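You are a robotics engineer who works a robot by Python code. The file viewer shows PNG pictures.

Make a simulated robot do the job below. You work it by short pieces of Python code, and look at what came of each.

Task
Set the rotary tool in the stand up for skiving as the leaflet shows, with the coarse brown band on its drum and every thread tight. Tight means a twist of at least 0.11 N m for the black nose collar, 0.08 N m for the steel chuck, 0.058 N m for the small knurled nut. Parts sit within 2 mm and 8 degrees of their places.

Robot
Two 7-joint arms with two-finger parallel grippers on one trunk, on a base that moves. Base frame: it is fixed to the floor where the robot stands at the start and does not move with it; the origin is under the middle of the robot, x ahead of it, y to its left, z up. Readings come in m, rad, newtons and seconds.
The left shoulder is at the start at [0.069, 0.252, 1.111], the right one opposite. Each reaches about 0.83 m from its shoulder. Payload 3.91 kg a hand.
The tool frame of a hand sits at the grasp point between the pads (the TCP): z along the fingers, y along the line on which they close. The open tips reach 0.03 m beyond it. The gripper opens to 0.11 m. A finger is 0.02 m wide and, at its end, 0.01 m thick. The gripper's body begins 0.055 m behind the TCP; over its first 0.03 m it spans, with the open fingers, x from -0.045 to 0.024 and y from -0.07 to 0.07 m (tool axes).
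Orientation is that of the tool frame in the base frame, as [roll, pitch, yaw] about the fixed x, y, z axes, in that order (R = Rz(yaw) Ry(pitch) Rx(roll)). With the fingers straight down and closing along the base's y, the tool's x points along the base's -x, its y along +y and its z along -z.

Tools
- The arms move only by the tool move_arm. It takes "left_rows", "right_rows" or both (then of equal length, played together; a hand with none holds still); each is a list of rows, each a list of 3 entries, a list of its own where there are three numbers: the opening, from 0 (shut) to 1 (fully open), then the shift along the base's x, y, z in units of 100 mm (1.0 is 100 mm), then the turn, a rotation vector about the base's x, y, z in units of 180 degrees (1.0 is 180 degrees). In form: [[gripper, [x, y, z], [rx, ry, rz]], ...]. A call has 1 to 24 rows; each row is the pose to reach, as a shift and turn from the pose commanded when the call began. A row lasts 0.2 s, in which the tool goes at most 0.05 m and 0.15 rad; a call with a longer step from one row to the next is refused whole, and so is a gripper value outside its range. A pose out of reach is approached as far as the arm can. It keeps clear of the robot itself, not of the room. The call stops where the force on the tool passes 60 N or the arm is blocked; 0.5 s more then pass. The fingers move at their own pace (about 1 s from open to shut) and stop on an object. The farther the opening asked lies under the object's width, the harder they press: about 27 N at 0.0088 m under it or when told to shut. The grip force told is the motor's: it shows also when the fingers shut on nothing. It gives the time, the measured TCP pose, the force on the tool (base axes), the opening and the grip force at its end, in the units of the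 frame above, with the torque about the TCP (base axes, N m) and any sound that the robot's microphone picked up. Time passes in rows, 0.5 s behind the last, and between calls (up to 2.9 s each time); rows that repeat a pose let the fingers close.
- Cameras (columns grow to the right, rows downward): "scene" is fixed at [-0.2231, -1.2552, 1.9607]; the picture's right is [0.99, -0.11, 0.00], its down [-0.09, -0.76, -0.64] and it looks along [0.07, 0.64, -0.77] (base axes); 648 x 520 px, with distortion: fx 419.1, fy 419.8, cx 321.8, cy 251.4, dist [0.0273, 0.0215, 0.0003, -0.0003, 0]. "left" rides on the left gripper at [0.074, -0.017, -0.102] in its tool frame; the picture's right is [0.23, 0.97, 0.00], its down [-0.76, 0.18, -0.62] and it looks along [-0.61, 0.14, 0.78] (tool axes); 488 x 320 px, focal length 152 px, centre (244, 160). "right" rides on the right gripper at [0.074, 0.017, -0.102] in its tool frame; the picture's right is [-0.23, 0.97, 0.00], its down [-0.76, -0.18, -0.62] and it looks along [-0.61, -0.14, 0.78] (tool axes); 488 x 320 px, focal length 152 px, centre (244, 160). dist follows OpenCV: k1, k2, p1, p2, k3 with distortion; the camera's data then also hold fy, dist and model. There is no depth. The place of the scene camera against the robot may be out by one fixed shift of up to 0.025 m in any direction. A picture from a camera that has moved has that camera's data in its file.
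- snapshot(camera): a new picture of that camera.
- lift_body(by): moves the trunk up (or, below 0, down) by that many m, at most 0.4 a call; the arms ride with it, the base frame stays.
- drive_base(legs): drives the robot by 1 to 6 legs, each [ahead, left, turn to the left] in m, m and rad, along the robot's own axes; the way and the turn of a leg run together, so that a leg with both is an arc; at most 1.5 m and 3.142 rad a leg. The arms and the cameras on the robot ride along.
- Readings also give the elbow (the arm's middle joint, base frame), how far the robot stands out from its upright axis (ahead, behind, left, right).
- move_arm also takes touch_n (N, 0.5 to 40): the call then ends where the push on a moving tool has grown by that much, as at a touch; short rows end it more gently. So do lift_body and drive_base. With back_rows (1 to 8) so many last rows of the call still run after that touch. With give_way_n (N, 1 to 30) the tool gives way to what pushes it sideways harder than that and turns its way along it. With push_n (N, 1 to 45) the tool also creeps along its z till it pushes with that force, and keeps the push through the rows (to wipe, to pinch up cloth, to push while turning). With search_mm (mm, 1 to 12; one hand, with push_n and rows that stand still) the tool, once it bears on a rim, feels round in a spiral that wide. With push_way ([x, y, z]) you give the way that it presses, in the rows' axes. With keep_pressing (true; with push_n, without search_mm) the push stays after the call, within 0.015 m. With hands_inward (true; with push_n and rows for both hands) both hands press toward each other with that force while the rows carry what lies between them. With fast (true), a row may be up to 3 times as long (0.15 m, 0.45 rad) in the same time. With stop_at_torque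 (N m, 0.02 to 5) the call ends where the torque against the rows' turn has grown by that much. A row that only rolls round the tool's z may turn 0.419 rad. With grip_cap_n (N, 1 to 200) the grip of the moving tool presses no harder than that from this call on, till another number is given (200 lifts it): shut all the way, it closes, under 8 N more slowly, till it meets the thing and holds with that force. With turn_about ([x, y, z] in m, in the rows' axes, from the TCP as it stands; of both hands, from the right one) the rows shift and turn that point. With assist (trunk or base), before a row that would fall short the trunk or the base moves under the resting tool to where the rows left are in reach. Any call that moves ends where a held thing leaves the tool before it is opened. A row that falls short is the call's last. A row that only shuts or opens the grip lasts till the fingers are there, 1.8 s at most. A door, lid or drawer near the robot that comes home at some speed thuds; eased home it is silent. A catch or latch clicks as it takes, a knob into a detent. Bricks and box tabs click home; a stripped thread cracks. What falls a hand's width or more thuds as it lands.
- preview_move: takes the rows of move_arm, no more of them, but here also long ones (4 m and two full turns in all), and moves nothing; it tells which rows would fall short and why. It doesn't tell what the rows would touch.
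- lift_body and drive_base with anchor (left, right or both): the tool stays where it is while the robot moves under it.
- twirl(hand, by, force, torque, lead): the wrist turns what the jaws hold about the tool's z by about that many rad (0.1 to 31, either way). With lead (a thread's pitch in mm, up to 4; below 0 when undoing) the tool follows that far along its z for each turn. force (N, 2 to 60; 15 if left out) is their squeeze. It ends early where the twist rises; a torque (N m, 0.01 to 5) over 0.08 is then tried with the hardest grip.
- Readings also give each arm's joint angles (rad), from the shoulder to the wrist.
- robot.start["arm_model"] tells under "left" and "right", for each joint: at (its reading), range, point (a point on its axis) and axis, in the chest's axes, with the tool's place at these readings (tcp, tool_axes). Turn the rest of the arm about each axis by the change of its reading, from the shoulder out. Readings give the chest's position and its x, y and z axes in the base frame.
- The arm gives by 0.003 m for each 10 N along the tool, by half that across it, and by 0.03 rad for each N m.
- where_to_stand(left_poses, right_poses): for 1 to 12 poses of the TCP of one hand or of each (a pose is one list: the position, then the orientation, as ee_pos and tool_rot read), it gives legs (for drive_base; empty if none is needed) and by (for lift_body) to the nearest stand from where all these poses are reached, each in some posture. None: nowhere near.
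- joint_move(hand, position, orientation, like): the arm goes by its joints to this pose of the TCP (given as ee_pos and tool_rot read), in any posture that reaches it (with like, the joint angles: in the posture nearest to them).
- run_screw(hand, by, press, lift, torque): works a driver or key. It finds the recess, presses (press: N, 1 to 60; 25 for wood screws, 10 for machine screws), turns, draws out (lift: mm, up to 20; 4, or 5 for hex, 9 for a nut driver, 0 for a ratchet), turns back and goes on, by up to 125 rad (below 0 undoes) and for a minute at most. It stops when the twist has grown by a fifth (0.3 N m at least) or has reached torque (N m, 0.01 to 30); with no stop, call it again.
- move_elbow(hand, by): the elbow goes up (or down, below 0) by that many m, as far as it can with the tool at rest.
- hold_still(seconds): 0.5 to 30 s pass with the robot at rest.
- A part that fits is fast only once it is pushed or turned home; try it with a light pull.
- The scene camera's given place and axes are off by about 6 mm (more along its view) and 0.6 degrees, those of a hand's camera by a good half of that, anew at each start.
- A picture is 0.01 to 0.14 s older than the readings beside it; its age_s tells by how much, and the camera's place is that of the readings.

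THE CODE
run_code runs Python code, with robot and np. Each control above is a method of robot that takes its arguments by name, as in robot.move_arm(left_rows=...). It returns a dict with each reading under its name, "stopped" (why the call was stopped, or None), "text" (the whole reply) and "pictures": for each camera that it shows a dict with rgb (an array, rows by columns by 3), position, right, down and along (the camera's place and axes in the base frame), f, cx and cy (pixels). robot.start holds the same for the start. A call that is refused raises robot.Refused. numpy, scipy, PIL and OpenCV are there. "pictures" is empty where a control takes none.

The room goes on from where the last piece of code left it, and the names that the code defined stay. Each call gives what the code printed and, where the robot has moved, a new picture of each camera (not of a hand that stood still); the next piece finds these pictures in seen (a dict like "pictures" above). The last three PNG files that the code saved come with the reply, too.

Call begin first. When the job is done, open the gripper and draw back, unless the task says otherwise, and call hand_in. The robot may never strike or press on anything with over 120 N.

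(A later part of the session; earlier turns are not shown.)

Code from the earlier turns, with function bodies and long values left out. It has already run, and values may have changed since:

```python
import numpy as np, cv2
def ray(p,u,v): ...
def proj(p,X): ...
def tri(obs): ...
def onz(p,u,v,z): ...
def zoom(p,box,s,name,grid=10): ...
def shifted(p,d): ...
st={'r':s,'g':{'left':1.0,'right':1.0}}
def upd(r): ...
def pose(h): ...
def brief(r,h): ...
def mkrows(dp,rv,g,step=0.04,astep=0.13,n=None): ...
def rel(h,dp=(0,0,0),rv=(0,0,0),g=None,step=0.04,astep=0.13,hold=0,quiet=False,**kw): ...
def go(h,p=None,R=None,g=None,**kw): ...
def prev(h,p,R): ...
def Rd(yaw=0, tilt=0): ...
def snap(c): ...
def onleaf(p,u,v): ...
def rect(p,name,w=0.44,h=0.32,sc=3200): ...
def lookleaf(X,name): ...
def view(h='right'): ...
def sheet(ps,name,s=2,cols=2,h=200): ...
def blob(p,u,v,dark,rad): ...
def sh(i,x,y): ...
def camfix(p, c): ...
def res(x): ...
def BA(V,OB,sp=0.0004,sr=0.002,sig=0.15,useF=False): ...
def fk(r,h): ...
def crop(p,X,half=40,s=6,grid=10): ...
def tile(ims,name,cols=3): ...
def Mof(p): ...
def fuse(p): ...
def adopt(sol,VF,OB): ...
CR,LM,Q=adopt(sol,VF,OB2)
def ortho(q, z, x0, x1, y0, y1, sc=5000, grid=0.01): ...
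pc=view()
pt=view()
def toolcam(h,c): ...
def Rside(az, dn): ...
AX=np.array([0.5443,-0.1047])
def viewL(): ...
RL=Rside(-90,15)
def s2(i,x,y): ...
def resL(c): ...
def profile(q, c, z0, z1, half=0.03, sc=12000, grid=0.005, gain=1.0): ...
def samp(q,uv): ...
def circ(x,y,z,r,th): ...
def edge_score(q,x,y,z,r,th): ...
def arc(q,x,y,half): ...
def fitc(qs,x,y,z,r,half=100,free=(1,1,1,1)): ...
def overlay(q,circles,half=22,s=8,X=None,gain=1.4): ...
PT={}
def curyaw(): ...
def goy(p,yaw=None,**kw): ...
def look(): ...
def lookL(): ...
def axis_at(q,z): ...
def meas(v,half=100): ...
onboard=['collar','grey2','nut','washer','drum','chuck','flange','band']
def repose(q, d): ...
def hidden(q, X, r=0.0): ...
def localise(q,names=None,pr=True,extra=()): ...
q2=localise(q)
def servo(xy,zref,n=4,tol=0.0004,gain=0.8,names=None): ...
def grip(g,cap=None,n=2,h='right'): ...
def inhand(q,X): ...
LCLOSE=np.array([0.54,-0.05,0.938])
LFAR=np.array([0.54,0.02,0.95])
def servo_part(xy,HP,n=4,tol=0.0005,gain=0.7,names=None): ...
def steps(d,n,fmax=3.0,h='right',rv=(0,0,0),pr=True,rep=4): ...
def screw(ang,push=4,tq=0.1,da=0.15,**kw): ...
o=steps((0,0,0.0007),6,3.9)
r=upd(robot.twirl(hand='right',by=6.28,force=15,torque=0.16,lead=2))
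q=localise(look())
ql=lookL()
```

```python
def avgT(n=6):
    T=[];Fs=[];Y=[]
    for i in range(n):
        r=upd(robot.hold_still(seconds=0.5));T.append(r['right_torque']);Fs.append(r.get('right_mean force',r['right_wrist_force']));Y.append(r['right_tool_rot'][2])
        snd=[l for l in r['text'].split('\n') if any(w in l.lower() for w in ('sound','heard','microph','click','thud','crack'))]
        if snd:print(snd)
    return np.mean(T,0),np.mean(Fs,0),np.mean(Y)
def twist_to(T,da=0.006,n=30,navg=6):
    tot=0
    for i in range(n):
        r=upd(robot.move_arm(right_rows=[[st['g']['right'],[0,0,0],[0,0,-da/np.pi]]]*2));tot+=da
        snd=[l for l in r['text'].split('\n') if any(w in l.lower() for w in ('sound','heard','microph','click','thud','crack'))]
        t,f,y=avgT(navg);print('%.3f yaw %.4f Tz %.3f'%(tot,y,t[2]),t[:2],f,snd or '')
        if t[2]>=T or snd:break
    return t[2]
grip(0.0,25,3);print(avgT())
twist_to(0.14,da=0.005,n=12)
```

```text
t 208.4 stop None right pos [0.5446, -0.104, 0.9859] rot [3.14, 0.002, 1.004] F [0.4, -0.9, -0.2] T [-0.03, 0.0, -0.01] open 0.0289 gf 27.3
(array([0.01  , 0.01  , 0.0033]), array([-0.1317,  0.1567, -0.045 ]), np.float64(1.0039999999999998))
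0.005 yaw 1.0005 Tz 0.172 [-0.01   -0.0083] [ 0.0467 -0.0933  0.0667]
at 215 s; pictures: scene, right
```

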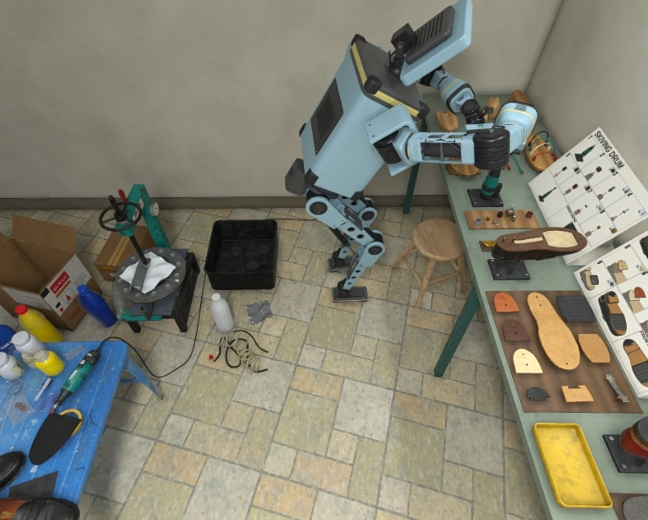

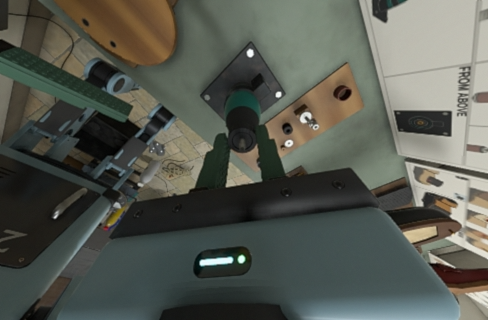

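```python
grip(0.045/0.11,None,3)
rel('right',(0,0,0.05),step=0.015)
st['yaw']=round(curyaw());print(st['yaw'])
goy([0.56,-0.25,1.03],-200,quiet=True)
r=goy([0.603,-0.238,0.93],-265,g=0.026/0.11,hold=1);print(r['right_joint angles'],r['right_elbow'])
r=goy([0.603,-0.31,0.87],-265,hold=1,step=0.02)
q=localise(look());qs1=q
tile([profile(q,PT[k],0.79,0.865,half=0.02,sc=11000,gain=1.3) for k in ('chuck','flange','drum','band')],'a.png',4)
```

```text
t 215.9 stop None right pos [0.544, -0.1041, 0.9855] rot [3.139, 0.003, 0.996] F [1.2, 0.2, 0.6] T [0.0, 0.0, 0.03] open 0.0451 gf 0.1
t 217.2 stop None right pos [0.5428, -0.1034, 1.0353] rot [3.139, 0.004, 0.998] F [0.1, -0.2, 0.0] T [-0.01, 0.01, -0.01] open 0.0451 gf 0.0
-123
t 222.0 stop None right pos [0.6016, -0.2374, 0.9291] rot [3.141, 0.002, -1.486] F [-0.4, -0.9, -0.1] T [-0.01, 0.01, 0.01] open 0.0256 gf 0.2
[-0.457, 2.29, 0.74, 1.602, -1.178, 1.223, 2.004] [0.3348, -0.3614, 1.2138]
t 223.6 stop None right pos [0.6051, -0.3097, 0.8692] rot [3.139, 0.002, -1.484] F [0.7, -0.6, 0.1] T [0.01, 0.02, -0.01] open 0.0256 gf 0.1
 loc d [ 0.4 -0.  -0.3  0.1 -0.4  0.1] sd [0.38 0.26 0.5 ] bhole:0.0
at 224 s; pictures: scene, right, a.png
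```

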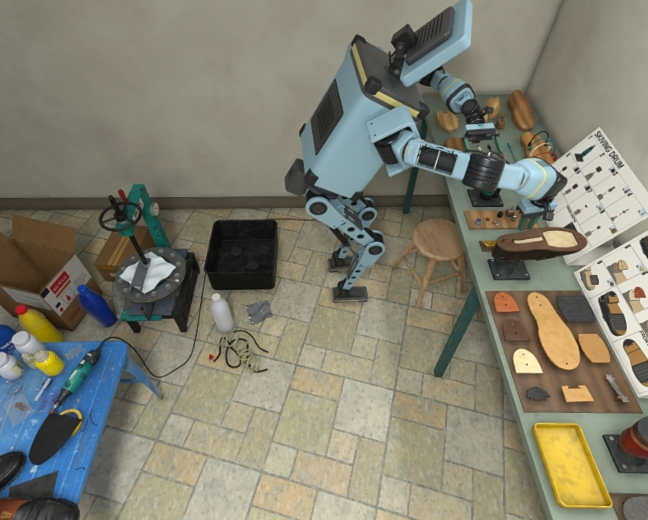

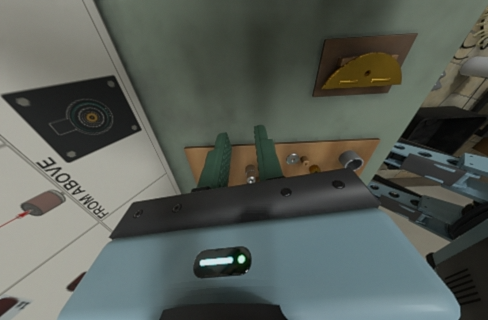

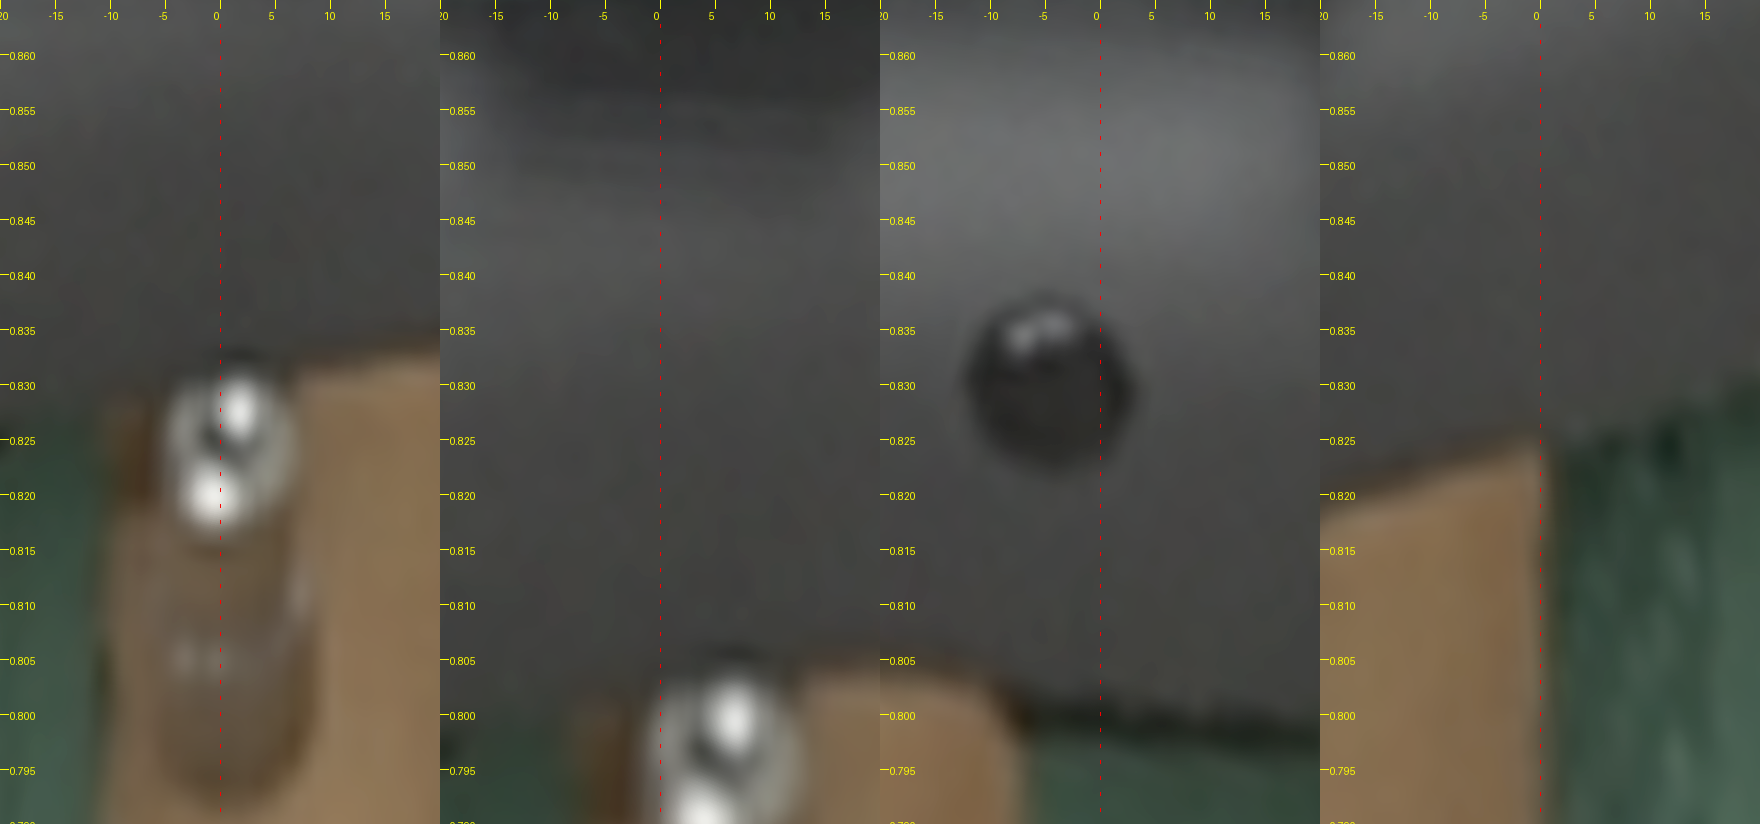

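```python
r=goy([0.603,-0.238,0.90],-265,hold=1,step=0.02)
tile([profile(q2,PT[k],0.79,0.87,half=0.02,sc=10000,gain=1.3) for k in ('chuck','flange','drum','band')],'a.png',4)
print(tri([(Q[1],292,123.5),(Q[0],287,123),(Q[4],268,171),(Q[5],313.5,101.5),(Q[8],157,48)]))
```

```text
t 224.9 stop None right pos [0.6025, -0.2375, 0.9002] rot [3.141, 0.002, -1.484] F [-0.4, -0.2, 0.4] T [0.01, 0.0, 0.0] open 0.0256 gf 0.0
(array([ 0.6008, -0.2082,  0.8555]), [array([0.1, 0.6]), array([-0.3, -0.2]), array([0.7, 0.6]), array([-0.8, -0.4]), array([ 0.4, -0.8])])
at 225 s; pictures: scene, right, a.png
```

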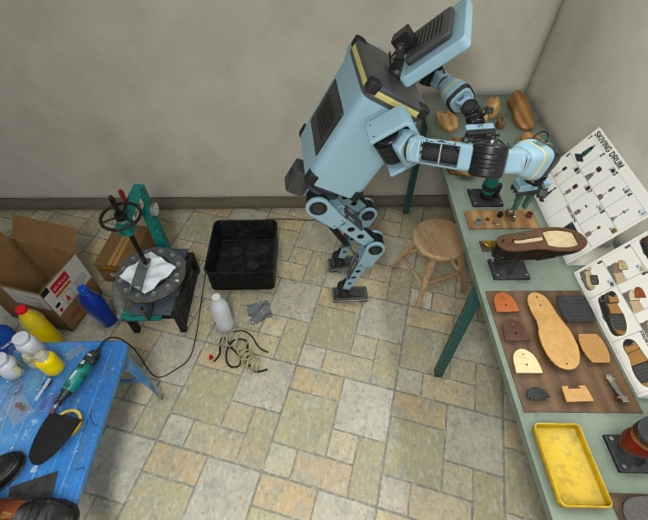

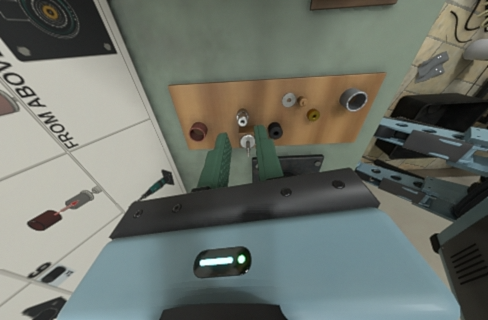

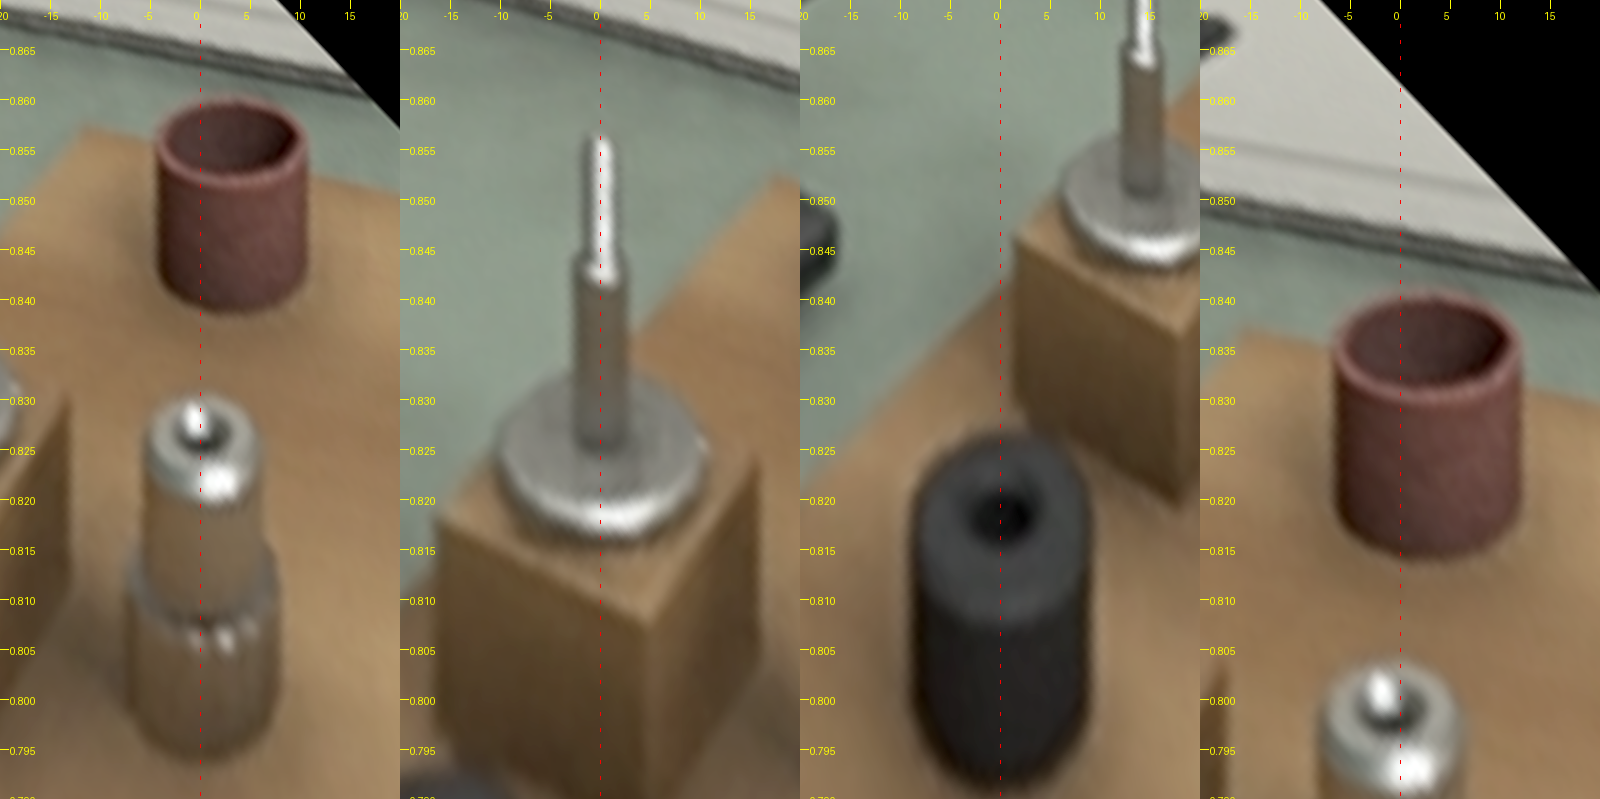

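```python
qn=localise(look(),[k for k in onboard if k!='band'])
cand=[('Q1',Q[1]),('Q14',Q[13]),('pc',camfix(fuse(pc),CR)),('pt',camfix(fuse(pt),CR)),('q2',q2),('now',qn)]
tile([ortho(q,0.819,0.58,0.71,-0.29,-0.18,4000) for n,q in cand],'a.png',3)
```

```text
loc d [ 0.4  0.3 -0.4  0.5 -0.5 -0.1] sd [0.2  0.22 0.35] grey2:0.1 nut:0.0 washer:0.0 chuck:0.1 s1:0.1
at 225 s; pictures: a.png
```

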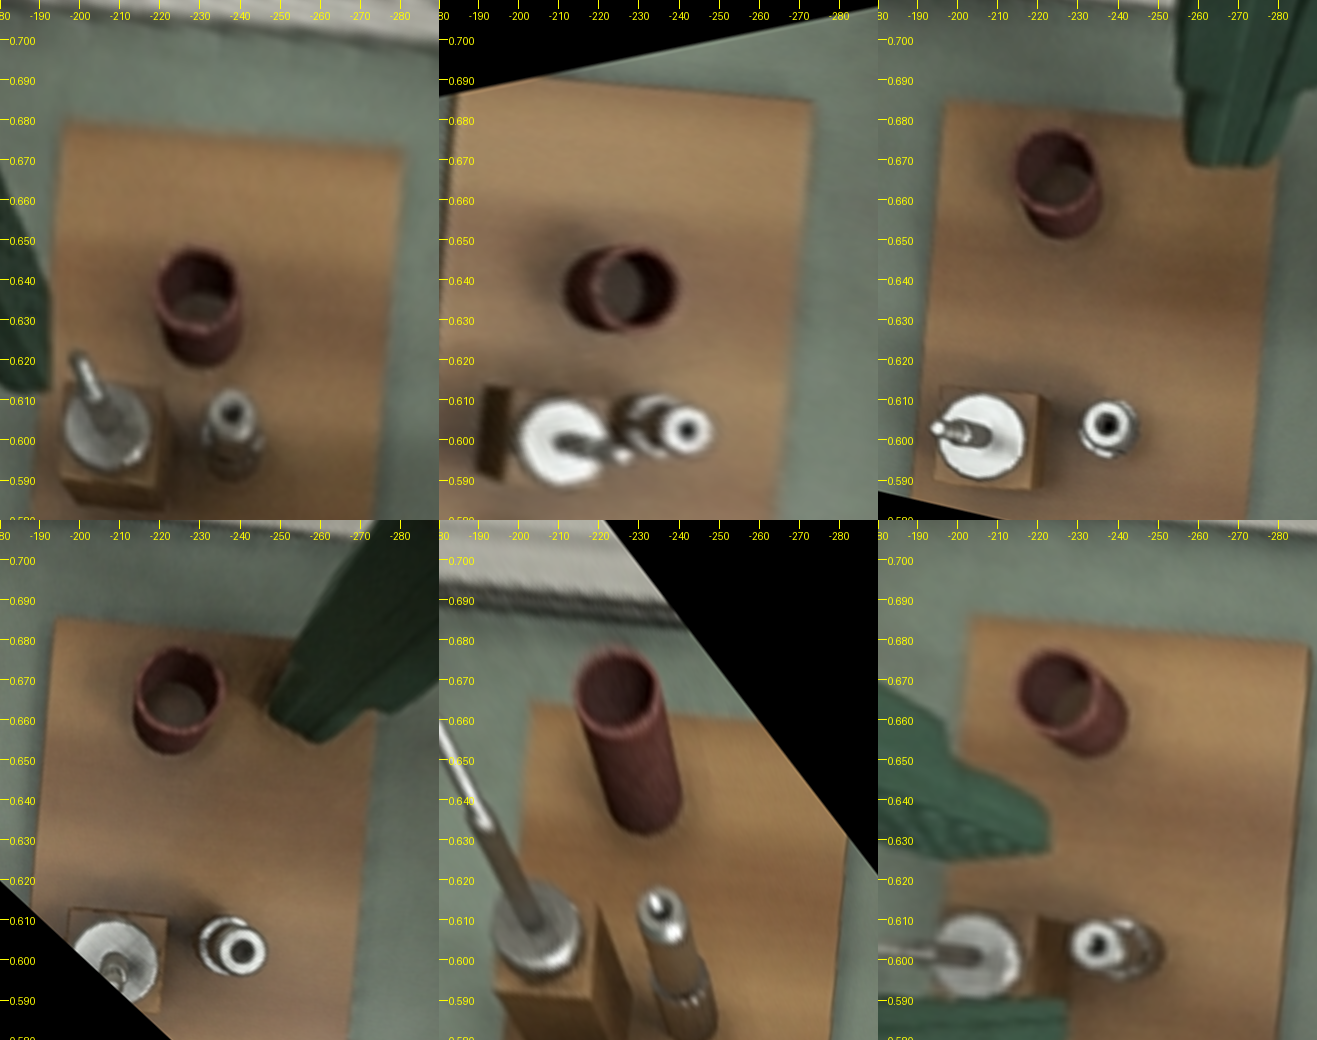

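```python
PT['band']=fitc([c[1] for c in cand[2:]],0.667,-0.2245,0.819,0.0093);print(PT['band'])
PT['chuck']=fitc([Q[1],Q[6],Q[7],Q[8],cand[2][1],cand[3][1],qn],0.6032,-0.238,0.8263,0.0022,half=180);print(PT['chuck'])
goy([0.6032,-0.238,0.868],-265,hold=2,step=0.015)
q=servo([0.6032,-0.238],0.81,n=2,tol=0.0007)
r=rel('right',(0,0,0.8398-q['tcp'][2]),step=0.004,hold=2,touch_n=4)
q=servo([0.6032,-0.238],0.81,n=5)
tile([overlay(q,[PT['chuck'],np.r_[0.6032,-0.238,0.8,0.0078],np.r_[0.6032,-0.238,0.826,0.006]],half=40,s=8)],'a.png')
```

```text
[ 0.6676 -0.2244  0.8186  0.0097]
[ 0.6032 -0.238   0.8273  0.0025]
t 226.0 stop None right pos [0.6028, -0.2393, 0.8682] rot [3.138, -0.004, -1.478] F [0.4, 0.7, -0.9] T [-0.03, 0.01, -0.01] open 0.0256 gf 0.0
 loc d [ 0.3  0.7 -0.8  0.1 -0.9  0.2] sd [0.17 0.18 0.25] grey2:0.4 nut:0.1 washer:0.0 chuck:1.3 band:0.1
tcp [ 0.6029 -0.2391  0.8674] err mm [0.41 1.35]
 loc d [-0.4  0.4 -1.1  0.1 -0.4 -0.1] sd [0.17 0.18 0.27] grey2:0.5 nut:0.1 washer:0.1 chuck:1.5 band:0.2
tcp [ 0.603  -0.2384  0.8674] err mm [0.32 0.63]
 loc d [-0.5  0.1 -0.4  0.  -0.4  0.5] sd [0.17 0.17 0.24] grey2:0.3 nut:0.1 washer:0.1 chuck:1.6 band:0.0
tcp [ 0.6038 -0.2384  0.8672] err mm [-0.57  0.58]
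t 229.4 stop None right pos [0.6036, -0.2363, 0.8395] rot [3.138, -0.004, -1.478] F [0.4, 0.7, -1.2] T [0.0, -0.04, 0.01] open 0.0256 gf 0.0
 loc d [-0.3 -0.1 -0.5  0.3 -0.8 -0.3] sd [0.13 0.15 0.21] grey2:0.6 nut:0.2 washer:0.1 chuck:0.4 band:0.1
tcp [ 0.603  -0.2378  0.8393] err mm [ 0.26 -0.11]
at 229 s; pictures: scene, right, a.png
```

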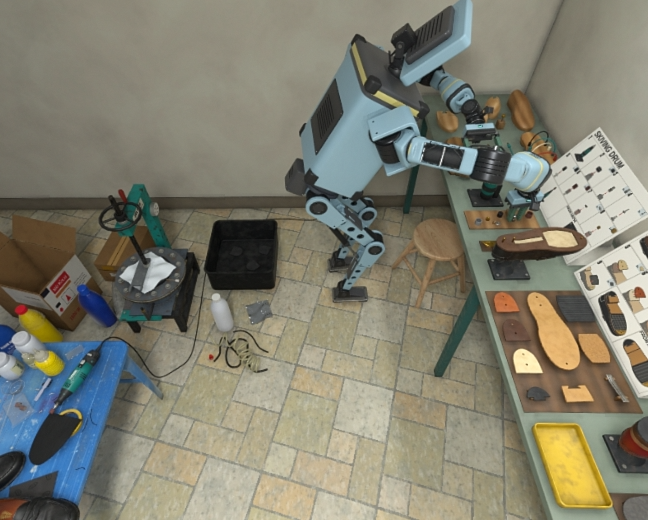

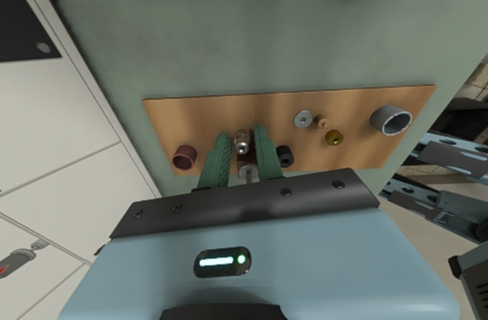

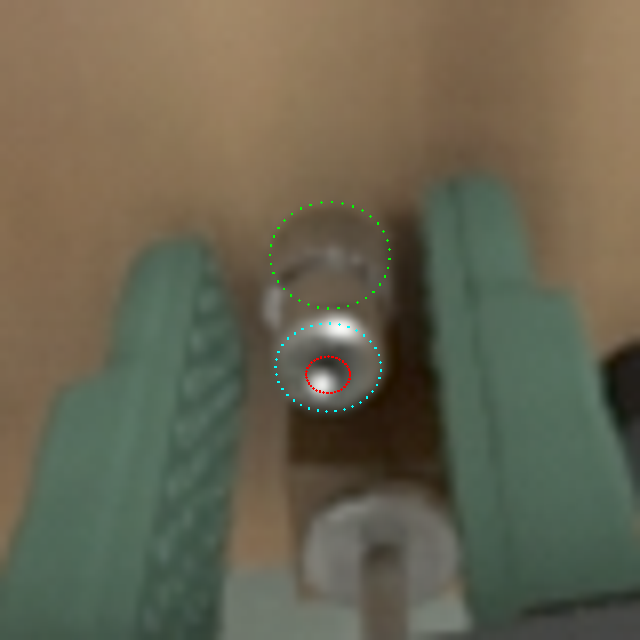

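```python
r=grip(0.0,20,3)
onboard.remove('chuck')
q=localise(look());HP=inhand(q,[0.6032,-0.238,0.800]);HP[1]=0;print('bottom in hand',HP)
def held(q,HP,dz,r): # circle dz above the part's bottom
    return np.r_[q['tcp']+q['R'].apply(HP-[0,0,dz]),r]
i1=overlay(q,[held(q,HP,0,0.0078),held(q,HP,0.026,0.006)],half=30,s=8)
r=rel('right',(0,0,0.06),step=0.012,hold=1);st['holding']=True
q=look();i2=overlay(q,[held(q,HP,0,0.0078),held(q,HP,0.026,0.006)],half=30,s=8)
goy([0.59,-0.22,1.05],quiet=True)
go('left',LCLOSE,RL,quiet=True,step=0.02)
goy([*AX,1.04],step=0.025,hold=1,quiet=True)
r=goy([*AX,1.02],step=0.01,hold=2);print(r['right_joint angles'])
q=servo_part(AX,HP,n=2)
ql=lookL()
tile([i1,i2,profile(ql,AX,0.955,1.015,sc=8000,gain=1.3)],'a.png')
```

```text
t 230.6 stop None right pos [0.6036, -0.2363, 0.8394] rot [3.138, -0.004, -1.478] F [-0.4, 0.2, -0.2] T [0.02, 0.0, 0.0] open 0.0149 gf 17.5
 loc d [-0.3 -0.1 -0.2  0.1 -0.5 -0.2] sd [0.13 0.16 0.21] grey2:0.9 nut:0.1 washer:0.0 drum:0.3 band:0.1
bottom in hand [0.0001 0.     0.0394]
t 232.1 stop None right pos [0.6046, -0.2379, 0.9009] rot [3.138, -0.004, -1.478] F [0.9, -0.4, -0.3] T [-0.01, 0.03, 0.0] open 0.0149 gf 17.6
t 237.3 stop None right pos [0.5458, -0.1032, 1.0185] rot [-3.136, 0.004, -1.478] F [0.9, 0.1, -0.4] T [-0.02, 0.01, -0.02] open 0.0149 gf 17.9
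[-0.272, 2.447, 0.862, 1.862, -1.047, 1.293, 2.358]
 loc d [-0.8 -0.5  0.3 -0.6  1.  -1.2] sd [0.3  0.29 0.37] drum:0.1 flange:0.0 band:0.2 s1:0.1 s2:0.2 s5:0.1 s6:0.2
tcp [ 0.5448 -0.1046  1.0187] tilt [0.004 0.003] err mm [-0.61 -0.07]
 loc d [-0.8 -0.5  0.3 -0.6  1.  -1. ] sd [0.3  0.29 0.37] drum:0.1 flange:0.0 band:0.2 s1:0.1 s2:0.2 s5:0.0 s6:0.2
tcp [ 0.5448 -0.1046  1.0188] tilt [0.004 0.003] err mm [-0.66 -0.09]
 loc d [-0.5  0.1  0.5  0.1  0.5 -0.3] sd [0.31 0.29 0.37] drum:0.1 flange:0.0 band:0.2 s1:0.1 s2:0.2 s5:0.1 s6:0.2
tcp [ 0.5437 -0.1048  1.0188] tilt [0.004 0.004] err mm [0.4  0.01]
at 239 s; pictures: scene, right, left, a.png
```

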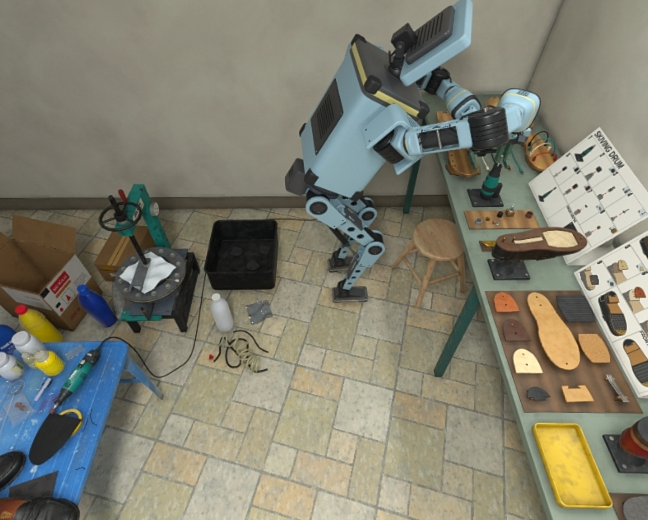

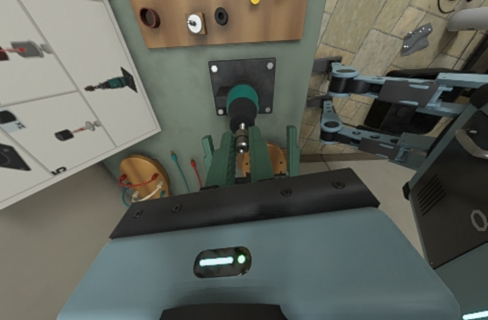

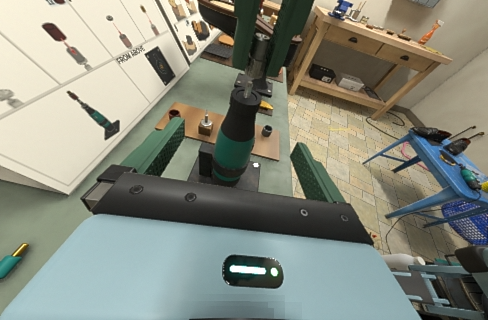

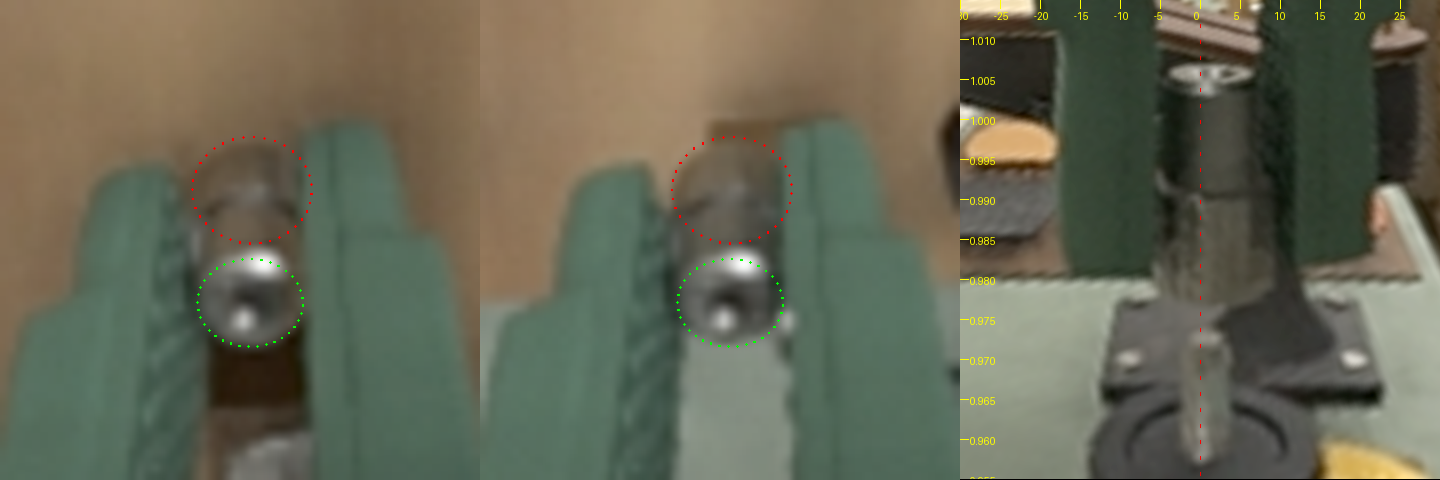

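```python
go('left',LFAR,RL,quiet=True,step=0.02)
r=upd(robot.move_elbow(hand='right',by=-0.10));print(r['right_joint angles'],r['right_elbow'])
r=goy([*AX,1.019],5,hold=2);print(r['right_joint angles'])
q=servo_part(AX,HP,n=1)
rel('right',(0,0,1.0135-q['tcp'][2]),step=0.003,hold=2,touch_n=3)
q=servo_part(AX,HP,n=5,tol=0.0004)
o=steps((0,0,-0.0008),18,3.0)
q=localise(look());print(q['tcp'],q['tcp']+q['R'].apply(HP))
ql=lookL()
tile([overlay(q,[held(q,HP,0,0.0078),held(q,HP,0.026,0.006)],half=30,s=8),profile(ql,AX,0.945,1.005,sc=8000,gain=1.3)],'a.png')
```

```text
[-0.709, 2.304, 1.471, 1.864, -1.312, 1.649, 2.503] [0.3614, -0.3521, 1.1729]
t 250.2 stop None right pos [0.5429, -0.103, 1.0195] rot [3.134, -0.001, -3.06] F [-0.1, -0.7, -0.4] T [0.03, 0.0, -0.01] open 0.0149 gf 18.1
[-0.75, 2.302, 1.501, 1.862, -1.326, 1.658, -2.196]
 loc d [-0.1 -0.   0.2 -0.   0.  -0.6] sd [0.3  0.29 0.4 ] grey2:0.3 nut:0.3 washer:0.3 drum:0.3 flange:0.5 s1:0.2 s5:0.1 s4:0.1 bhole:0.2
tcp [ 0.5435 -0.1041  1.0195] tilt [-0.002  0.007] err mm [ 0.98 -0.89]
 loc d [-0.2 -0.6  0.5 -1.   0.3 -0.4] sd [0.3  0.29 0.4 ] grey2:0.2 nut:0.2 washer:0.2 drum:0.4 flange:0.5 s1:0.1 s5:0.1 s4:0.1 bhole:0.2
tcp [ 0.5434 -0.104   1.0201] tilt [-0.002  0.006] err mm [ 1.05 -0.97]
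t 252.2 stop None right pos [0.5435, -0.1021, 1.0131] rot [3.134, -0.001, -3.06] F [0.2, -0.6, -0.8] T [0.01, 0.03, -0.04] open 0.0149 gf 18.2
 loc d [-0.3 -0.6  0.1 -0.6  0.3 -1.6] sd [0.3  0.29 0.4 ] grey2:0.2 nut:0.3 washer:0.2 drum:0.1 flange:0.5 s1:0.1 s5:0.2 s4:0.1 bhole:0.2
tcp [ 0.5434 -0.1038  1.0128] tilt [-0.003  0.006] err mm [ 1.12 -1.11]
 loc d [ 0.5  0.1  0.5 -0.4 -0.7 -0.4] sd [0.3  0.28 0.38] grey2:0.1 nut:0.3 washer:0.2 drum:0.2 flange:0.4 s1:0.2 s5:0.1 s4:0.0 bhole:0.2
tcp [ 0.5439 -0.1053  1.0128] tilt [-0.001  0.007] err mm [0.5  0.28]
 loc d [ 0.5  0.1  0.5 -0.3 -0.7 -0.4] sd [0.3  0.28 0.38] grey2:0.2 nut:0.3 washer:0.2 drum:0.3 flange:0.3 s1:0.2 s5:0.1 s4:0.1 bhole:0.1
tcp [ 0.5439 -0.1052  1.0128] tilt [-0.001  0.007] err mm [0.58 0.21]
 loc d [-0.4  0.5  0.6 -0.3  0.4 -1.2] sd [0.3  0.28 0.39] grey2:0.2 nut:0.3 washer:0.2 drum:0.2 flange:0.5 s1:0.3 s5:0.0 s4:0.1 bhole:0.2
tcp [ 0.5454 -0.1044  1.0123] tilt [-0.002  0.007] err mm [-0.88 -0.51]
 loc d [-0.1 -0.3  0.7 -1.2  0.2 -1.6] sd [0.3  0.28 0.39] grey2:0.2 nut:0.3 washer:0.2 drum:0.3 flange:0.6 s1:0.2 s5:0.1 s4:0.1 bhole:0.2
tcp [ 0.5451 -0.1051  1.0123] tilt [-0.002  0.006] err mm [-0.61  0.16]
 loc d [-0.2  0.1  0.7 -0.9  0.2 -0.7] sd [0.3  0.28 0.39] grey2:0.2 nut:0.4 washer:0.2 drum:0.3 flange:0.4 s1:0.2 s5:0.0 s4:0.1 bhole:0.1
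tcp [ 0.5442 -0.1051  1.0122] tilt [-0.002  0.007] err mm [0.3  0.13]
0 [0.5439, -0.1047, 1.0105] [ 0.06 -0.05 -0.48] [0.02, 0.0, 0.01] 0.0149  
1 [0.5443, -0.1056, 1.0097] [-0.19 -0.37 -0.3 ] [-0.02, -0.03, -0.01] 0.0149  
2 [0.5445, -0.1045, 1.0099] [-0.01 -0.07  0.11] [0.0, -0.01, 0.02] 0.0149  
3 [0.544, -0.1042, 1.0094] [-0.19 -0.24 -0.23] [-0.01, 0.01, 0.03] 0.0149  
4 [0.544, -0.1044, 1.0085] [-0.28  0.63 -0.2 ] [0.03, -0.04, 0.01] 0.0149  
5 [0.544, -0.1044, 1.0085] [ 0.03  0.26 -0.04] [0.0, 0.01, 0.02] 0.0149  
6 [0.5432, -0.104, 1.0066] [ 0.63  0.43 -0.82] [-0.02, -0.03, -0.02] 0.0149  
7 [0.5432, -0.1054, 1.0056] [ 0.55  0.34 -0.44] [0.02, -0.02, 0.0] 0.0149  
8 [0.5447, -0.1039, 1.0037] [ 0.36  0.14 -0.25] [0.01, -0.01, 0.01] 0.0149  
9 [0.5448, -0.1039, 1.0038] [ 0.16 -0.06 -0.41] [0.01, -0.01, -0.01] 0.0149  
10 [0.5438, -0.1033, 1.0035] [ 0.23  0.8  -0.6 ] [0.03, 0.02, -0.04] 0.0148  
11 [0.5438, -0.1033, 1.0035] [ 0.35  0.97 -0.85] [-0.02, 0.0, 0.01] 0.0148  
12 [0.5438, -0.1033, 1.0035] [ 0.28 -0.06  2.53] [-0.04, -0.03, 0.03] 0.0148  
13 [0.5438, -0.1033, 1.0035] [-0.01 -0.38  4.72] [0.02, -0.02, 0.05] 0.0148  
 loc d [-0.3 -0.4 -0.  -0.4  0.3 -1.2] sd [0.29 0.27 0.38] grey2:0.2 nut:0.3 washer:0.2 drum:0.2 flange:0.3 s1:0.1 s5:0.2 s4:0.0 bhole:0.2
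[ 0.544  -0.1047  1.0036] [ 0.5439 -0.1044  0.9641]
at 268 s; pictures: scene, right, left, a.png
```

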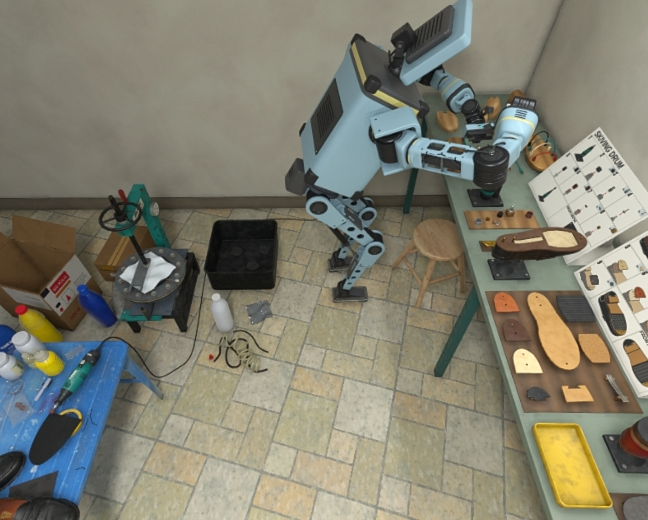

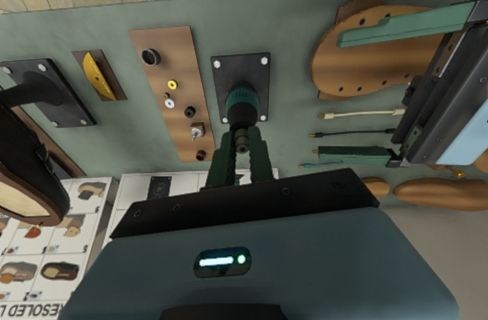

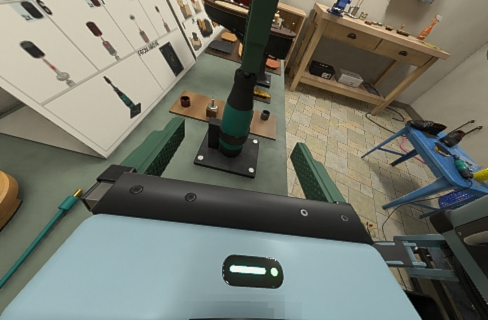

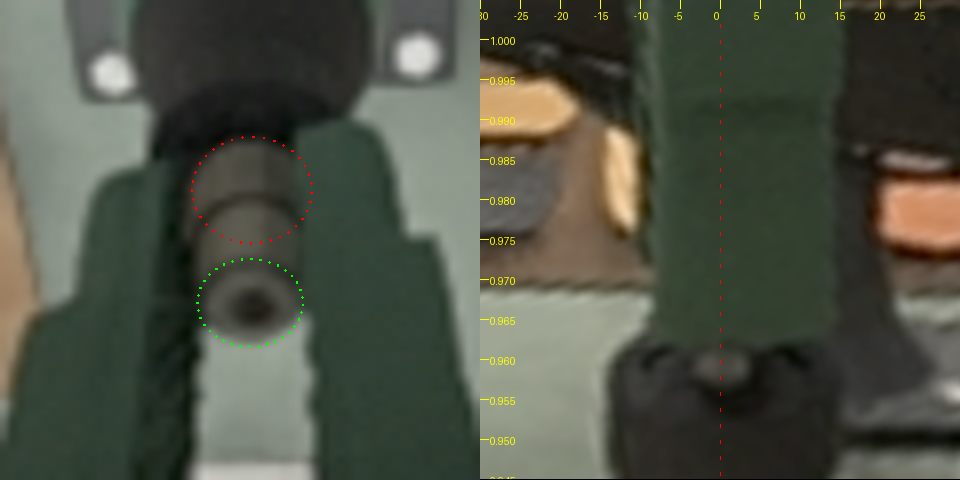

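```python
for i in range(3):
    r=screw(1.5,tq=0.08)
    if r['stopped']:break
q=localise(look());print(q['tcp'],q['tcp']+q['R'].apply(HP));ql=lookL()
tile([overlay(q,[held(q,HP,0,0.0078),held(q,HP,0.026,0.006)],half=30,s=8),profile(ql,AX,0.945,1.005,sc=8000,gain=1.3)],'a.png')
def pulltest(fp=3.0,n=8):
    k=0
    for i in range(n):
        o=steps((0,0,0.0006),1,99);k+=1
        if o[-1][1][2]<-fp:break
    ok=o[-1][1][2]<-fp
    for i in range(k):
        if o[-1][1][2]>-0.8 and ok:break
        o=steps((0,0,-0.0006),1,99)
    print('held' if ok else 'NOT held');return ok
if not r['stopped']:pulltest()
```

```text
t 270.9 stop None right pos [0.5436, -0.1032, 1.0027] rot [3.138, 0.002, 1.723] F [0.9, 1.5, 2.1] T [0.06, -0.02, 0.01] open 0.0145 gf 17.2
  j7 -0.721
t 273.4 stop None right pos [0.5439, -0.1034, 1.0023] rot [3.139, -0.006, 0.227] F [0.0, 0.7, 3.9] T [0.07, 0.0, -0.01] open 0.0145 gf 17.1
  j7 0.731
t 275.8 stop None right pos [0.5451, -0.1042, 1.0027] rot [-3.141, 0.001, -1.274] F [2.8, 0.4, 3.8] T [0.03, -0.05, 0.02] open 0.0145 gf 17.3
  j7 2.147
 loc d [-0.  -0.   0.4  0.  -0.  -0.3] sd [0.29 0.28 0.44] drum:0.1 flange:0.2 s1:0.3 s2:0.2 s6:0.1
[ 0.5442 -0.105   1.002 ] [ 0.5443 -0.1051  0.9626]
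0 [0.5453, -0.1041, 1.0027] [ 1.39 -0.44  2.39] [0.01, -0.07, 0.01] 0.0145  
0 [0.5453, -0.1042, 1.0027] [-0.03  0.3   0.17] [-0.01, -0.05, 0.01] 0.0145  
0 [0.5453, -0.1042, 1.0028] [ 2.12  0.23 -2.19] [0.02, -0.09, 0.03] 0.0145  
0 [0.5452, -0.1042, 1.0028] [ 2.72  0.57 -2.45] [-0.01, -0.12, -0.01] 0.0145  
0 [0.5453, -0.1042, 1.0028] [ 2.93  0.82 -4.71] [0.0, -0.12, 0.0] 0.0145  
0 [0.5453, -0.1042, 1.0028] [ 2.97  0.92 -4.82] [-0.01, -0.1, -0.04] 0.0145  
0 [0.5452, -0.1042, 1.0028] [ 2.44 -0.23 -2.45] [-0.02, -0.11, 0.0] 0.0145  
0 [0.5452, -0.1042, 1.0028] [ 2.72 -0.19 -0.53] [0.01, -0.08, 0.01] 0.0145  
held
at 283 s; pictures: scene, right, a.png
```

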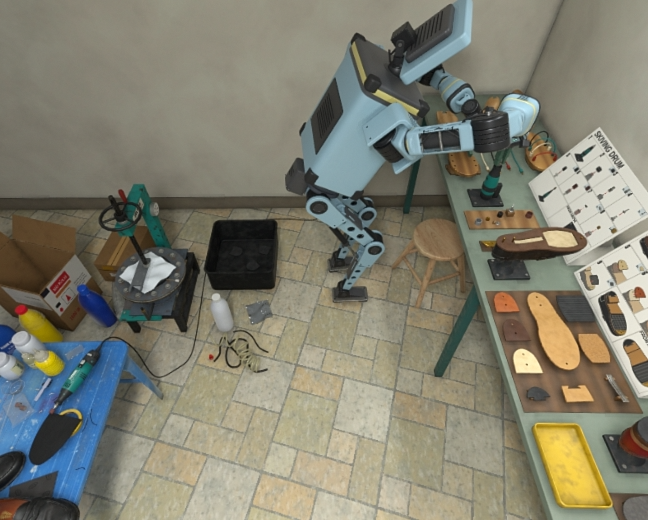

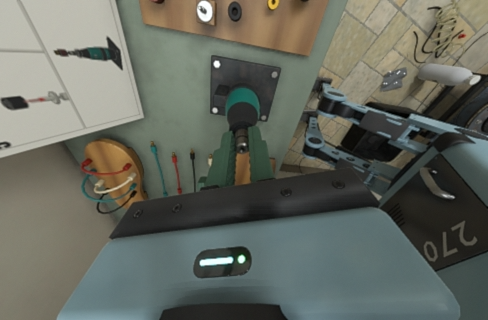

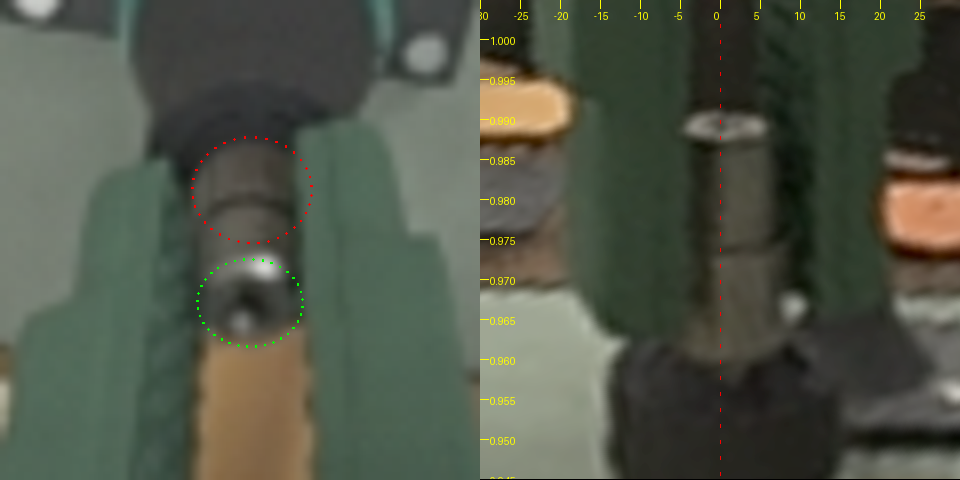

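```python
def tw(by,tq,lead,force=15):
    r=upd(robot.twirl(hand='right',by=by,force=force,torque=tq,lead=lead));brief(r,'right')
    print('  ',[l for l in r['text'].split('\n') if l.startswith(('fingers','strokes','stopped'))],r['right_joint angles'])
    st['g']['right']=r['right_opening']/0.11;st['holding']=False;st['yaw']=curyaw();return r
def elbow(z=1.17):
    dz=z-st['r']['right_elbow'][2]
    if dz<-0.02: r=upd(robot.move_elbow(hand='right',by=dz));print('  elbow',r['right_elbow'],r['right_joint angles'])
r=tw(6.28,0.12,1.5);elbow()
ql=lookL();i1=profile(ql,AX,0.945,1.005,sc=10000,gain=1.3);i1.save('a.png')
```

```text
t 306.5 stop None right pos [0.5441, -0.1042, 1.002] rot [3.138, 0.0, -1.275] F [-0.9, 0.8, 0.5] T [0.02, 0.07, 0.01] open 0.0247 gf 0.1
   ['fingers rolled: 6.283', 'strokes: 3'] [-0.194, 2.557, 0.651, 1.873, -0.939, 1.121, 2.075]
  elbow [0.3611, -0.3501, 1.1693] [-0.742, 2.304, 1.449, 1.873, -1.339, 1.616, 2.3]
at 308 s; pictures: scene, right, a.png
```

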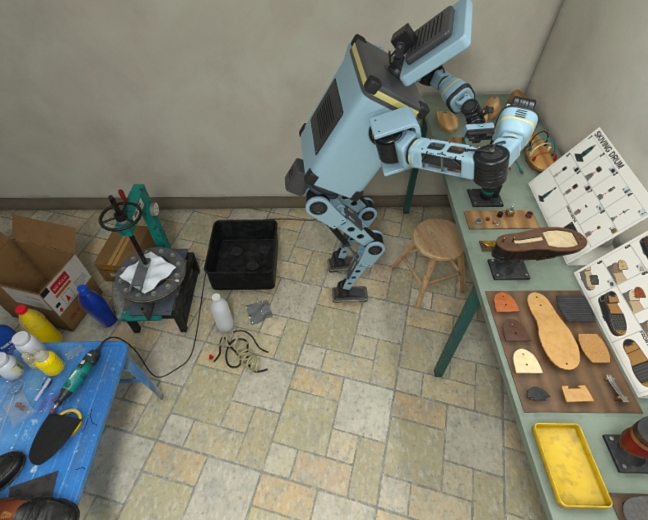

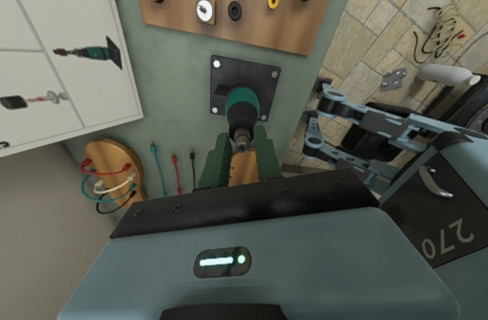

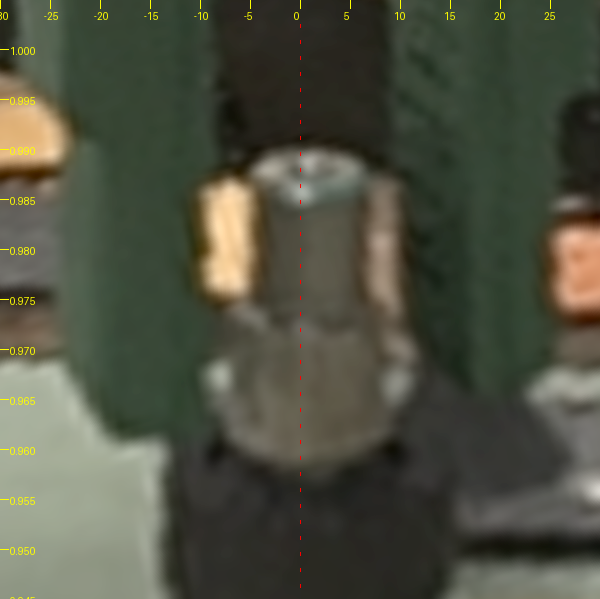

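```python
ims=[]
for i in range(3):
    q=servo(AX,0.97,n=2,tol=0.0006)
    r=tw(6.28,0.12,1.4);stp='stopped:' in r['text'] or r['stopped'];elbow()
    ql=lookL();ims.append(profile(ql,AX,0.945,1.005,sc=10000,gain=1.3))
    if stp:break
tile(ims,'a.png')
```

```text
loc d [-0.   0.4  0.5  0.5 -0.   0.2] sd [0.29 0.28 0.44] drum:0.1 flange:0.2 s1:0.1 s2:0.2 s6:0.2
tcp [ 0.5441 -0.1043  1.0015] err mm [ 0.26 -0.43]
t 331.8 stop None right pos [0.5446, -0.1043, 0.9999] rot [3.134, 0.004, -1.271] F [0.1, -0.2, -0.8] T [-0.01, 0.0, -0.04] open 0.0249 gf 0.0
   ['fingers rolled: 6.283', 'strokes: 3'] [-0.173, 2.559, 0.649, 1.869, -0.922, 1.131, 2.061]
  elbow [0.3632, -0.3486, 1.1688] [-0.756, 2.3, 1.456, 1.869, -1.344, 1.62, 2.295]
 loc d [ 0.4  0.5  0.5  0.6 -0.4  0.3] sd [0.29 0.27 0.44] drum:0.1 flange:0.1 s1:0.2 s2:0.2 s6:0.1
tcp [ 0.5446 -0.1055  0.9997] err mm [-0.05  0.77]
 loc d [-0.3  0.2  0.6  0.3  0.3  0. ] sd [0.29 0.28 0.45] drum:0.3 flange:0.1 s1:0.3 s2:0.2 s6:0.2
tcp [ 0.545  -0.1042  0.9994] err mm [-0.4  -0.49]
 loc d [-0.3  0.3  0.6  0.4  0.3  0.1] sd [0.29 0.28 0.45] drum:0.2 flange:0.2 s1:0.2 s2:0.3 s6:0.3
tcp [ 0.545  -0.1047  0.9994] err mm [-0.37 -0.05]
t 367.9 stop the twist at the wrist rose to the torque asked for right pos [0.5438, -0.1034, 0.9992] rot [3.141, 0.015, 0.137] F [0.4, -0.5, -0.1] T [-0.03, 0.0, -0.01] open 0.0246 gf 0.1
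   ['fingers rolled: 4.835', 'strokes: 4', 'stopped: the twist at the wrist rose to the torque asked for'] [-0.29, 2.468, 0.817, 1.866, -1.047, 1.246, 0.738]
  elbow [0.3655, -0.3509, 1.1647] [-0.796, 2.304, 1.491, 1.866, -1.361, 1.641, 0.892]
at 370 s; pictures: scene, right, a.png
```

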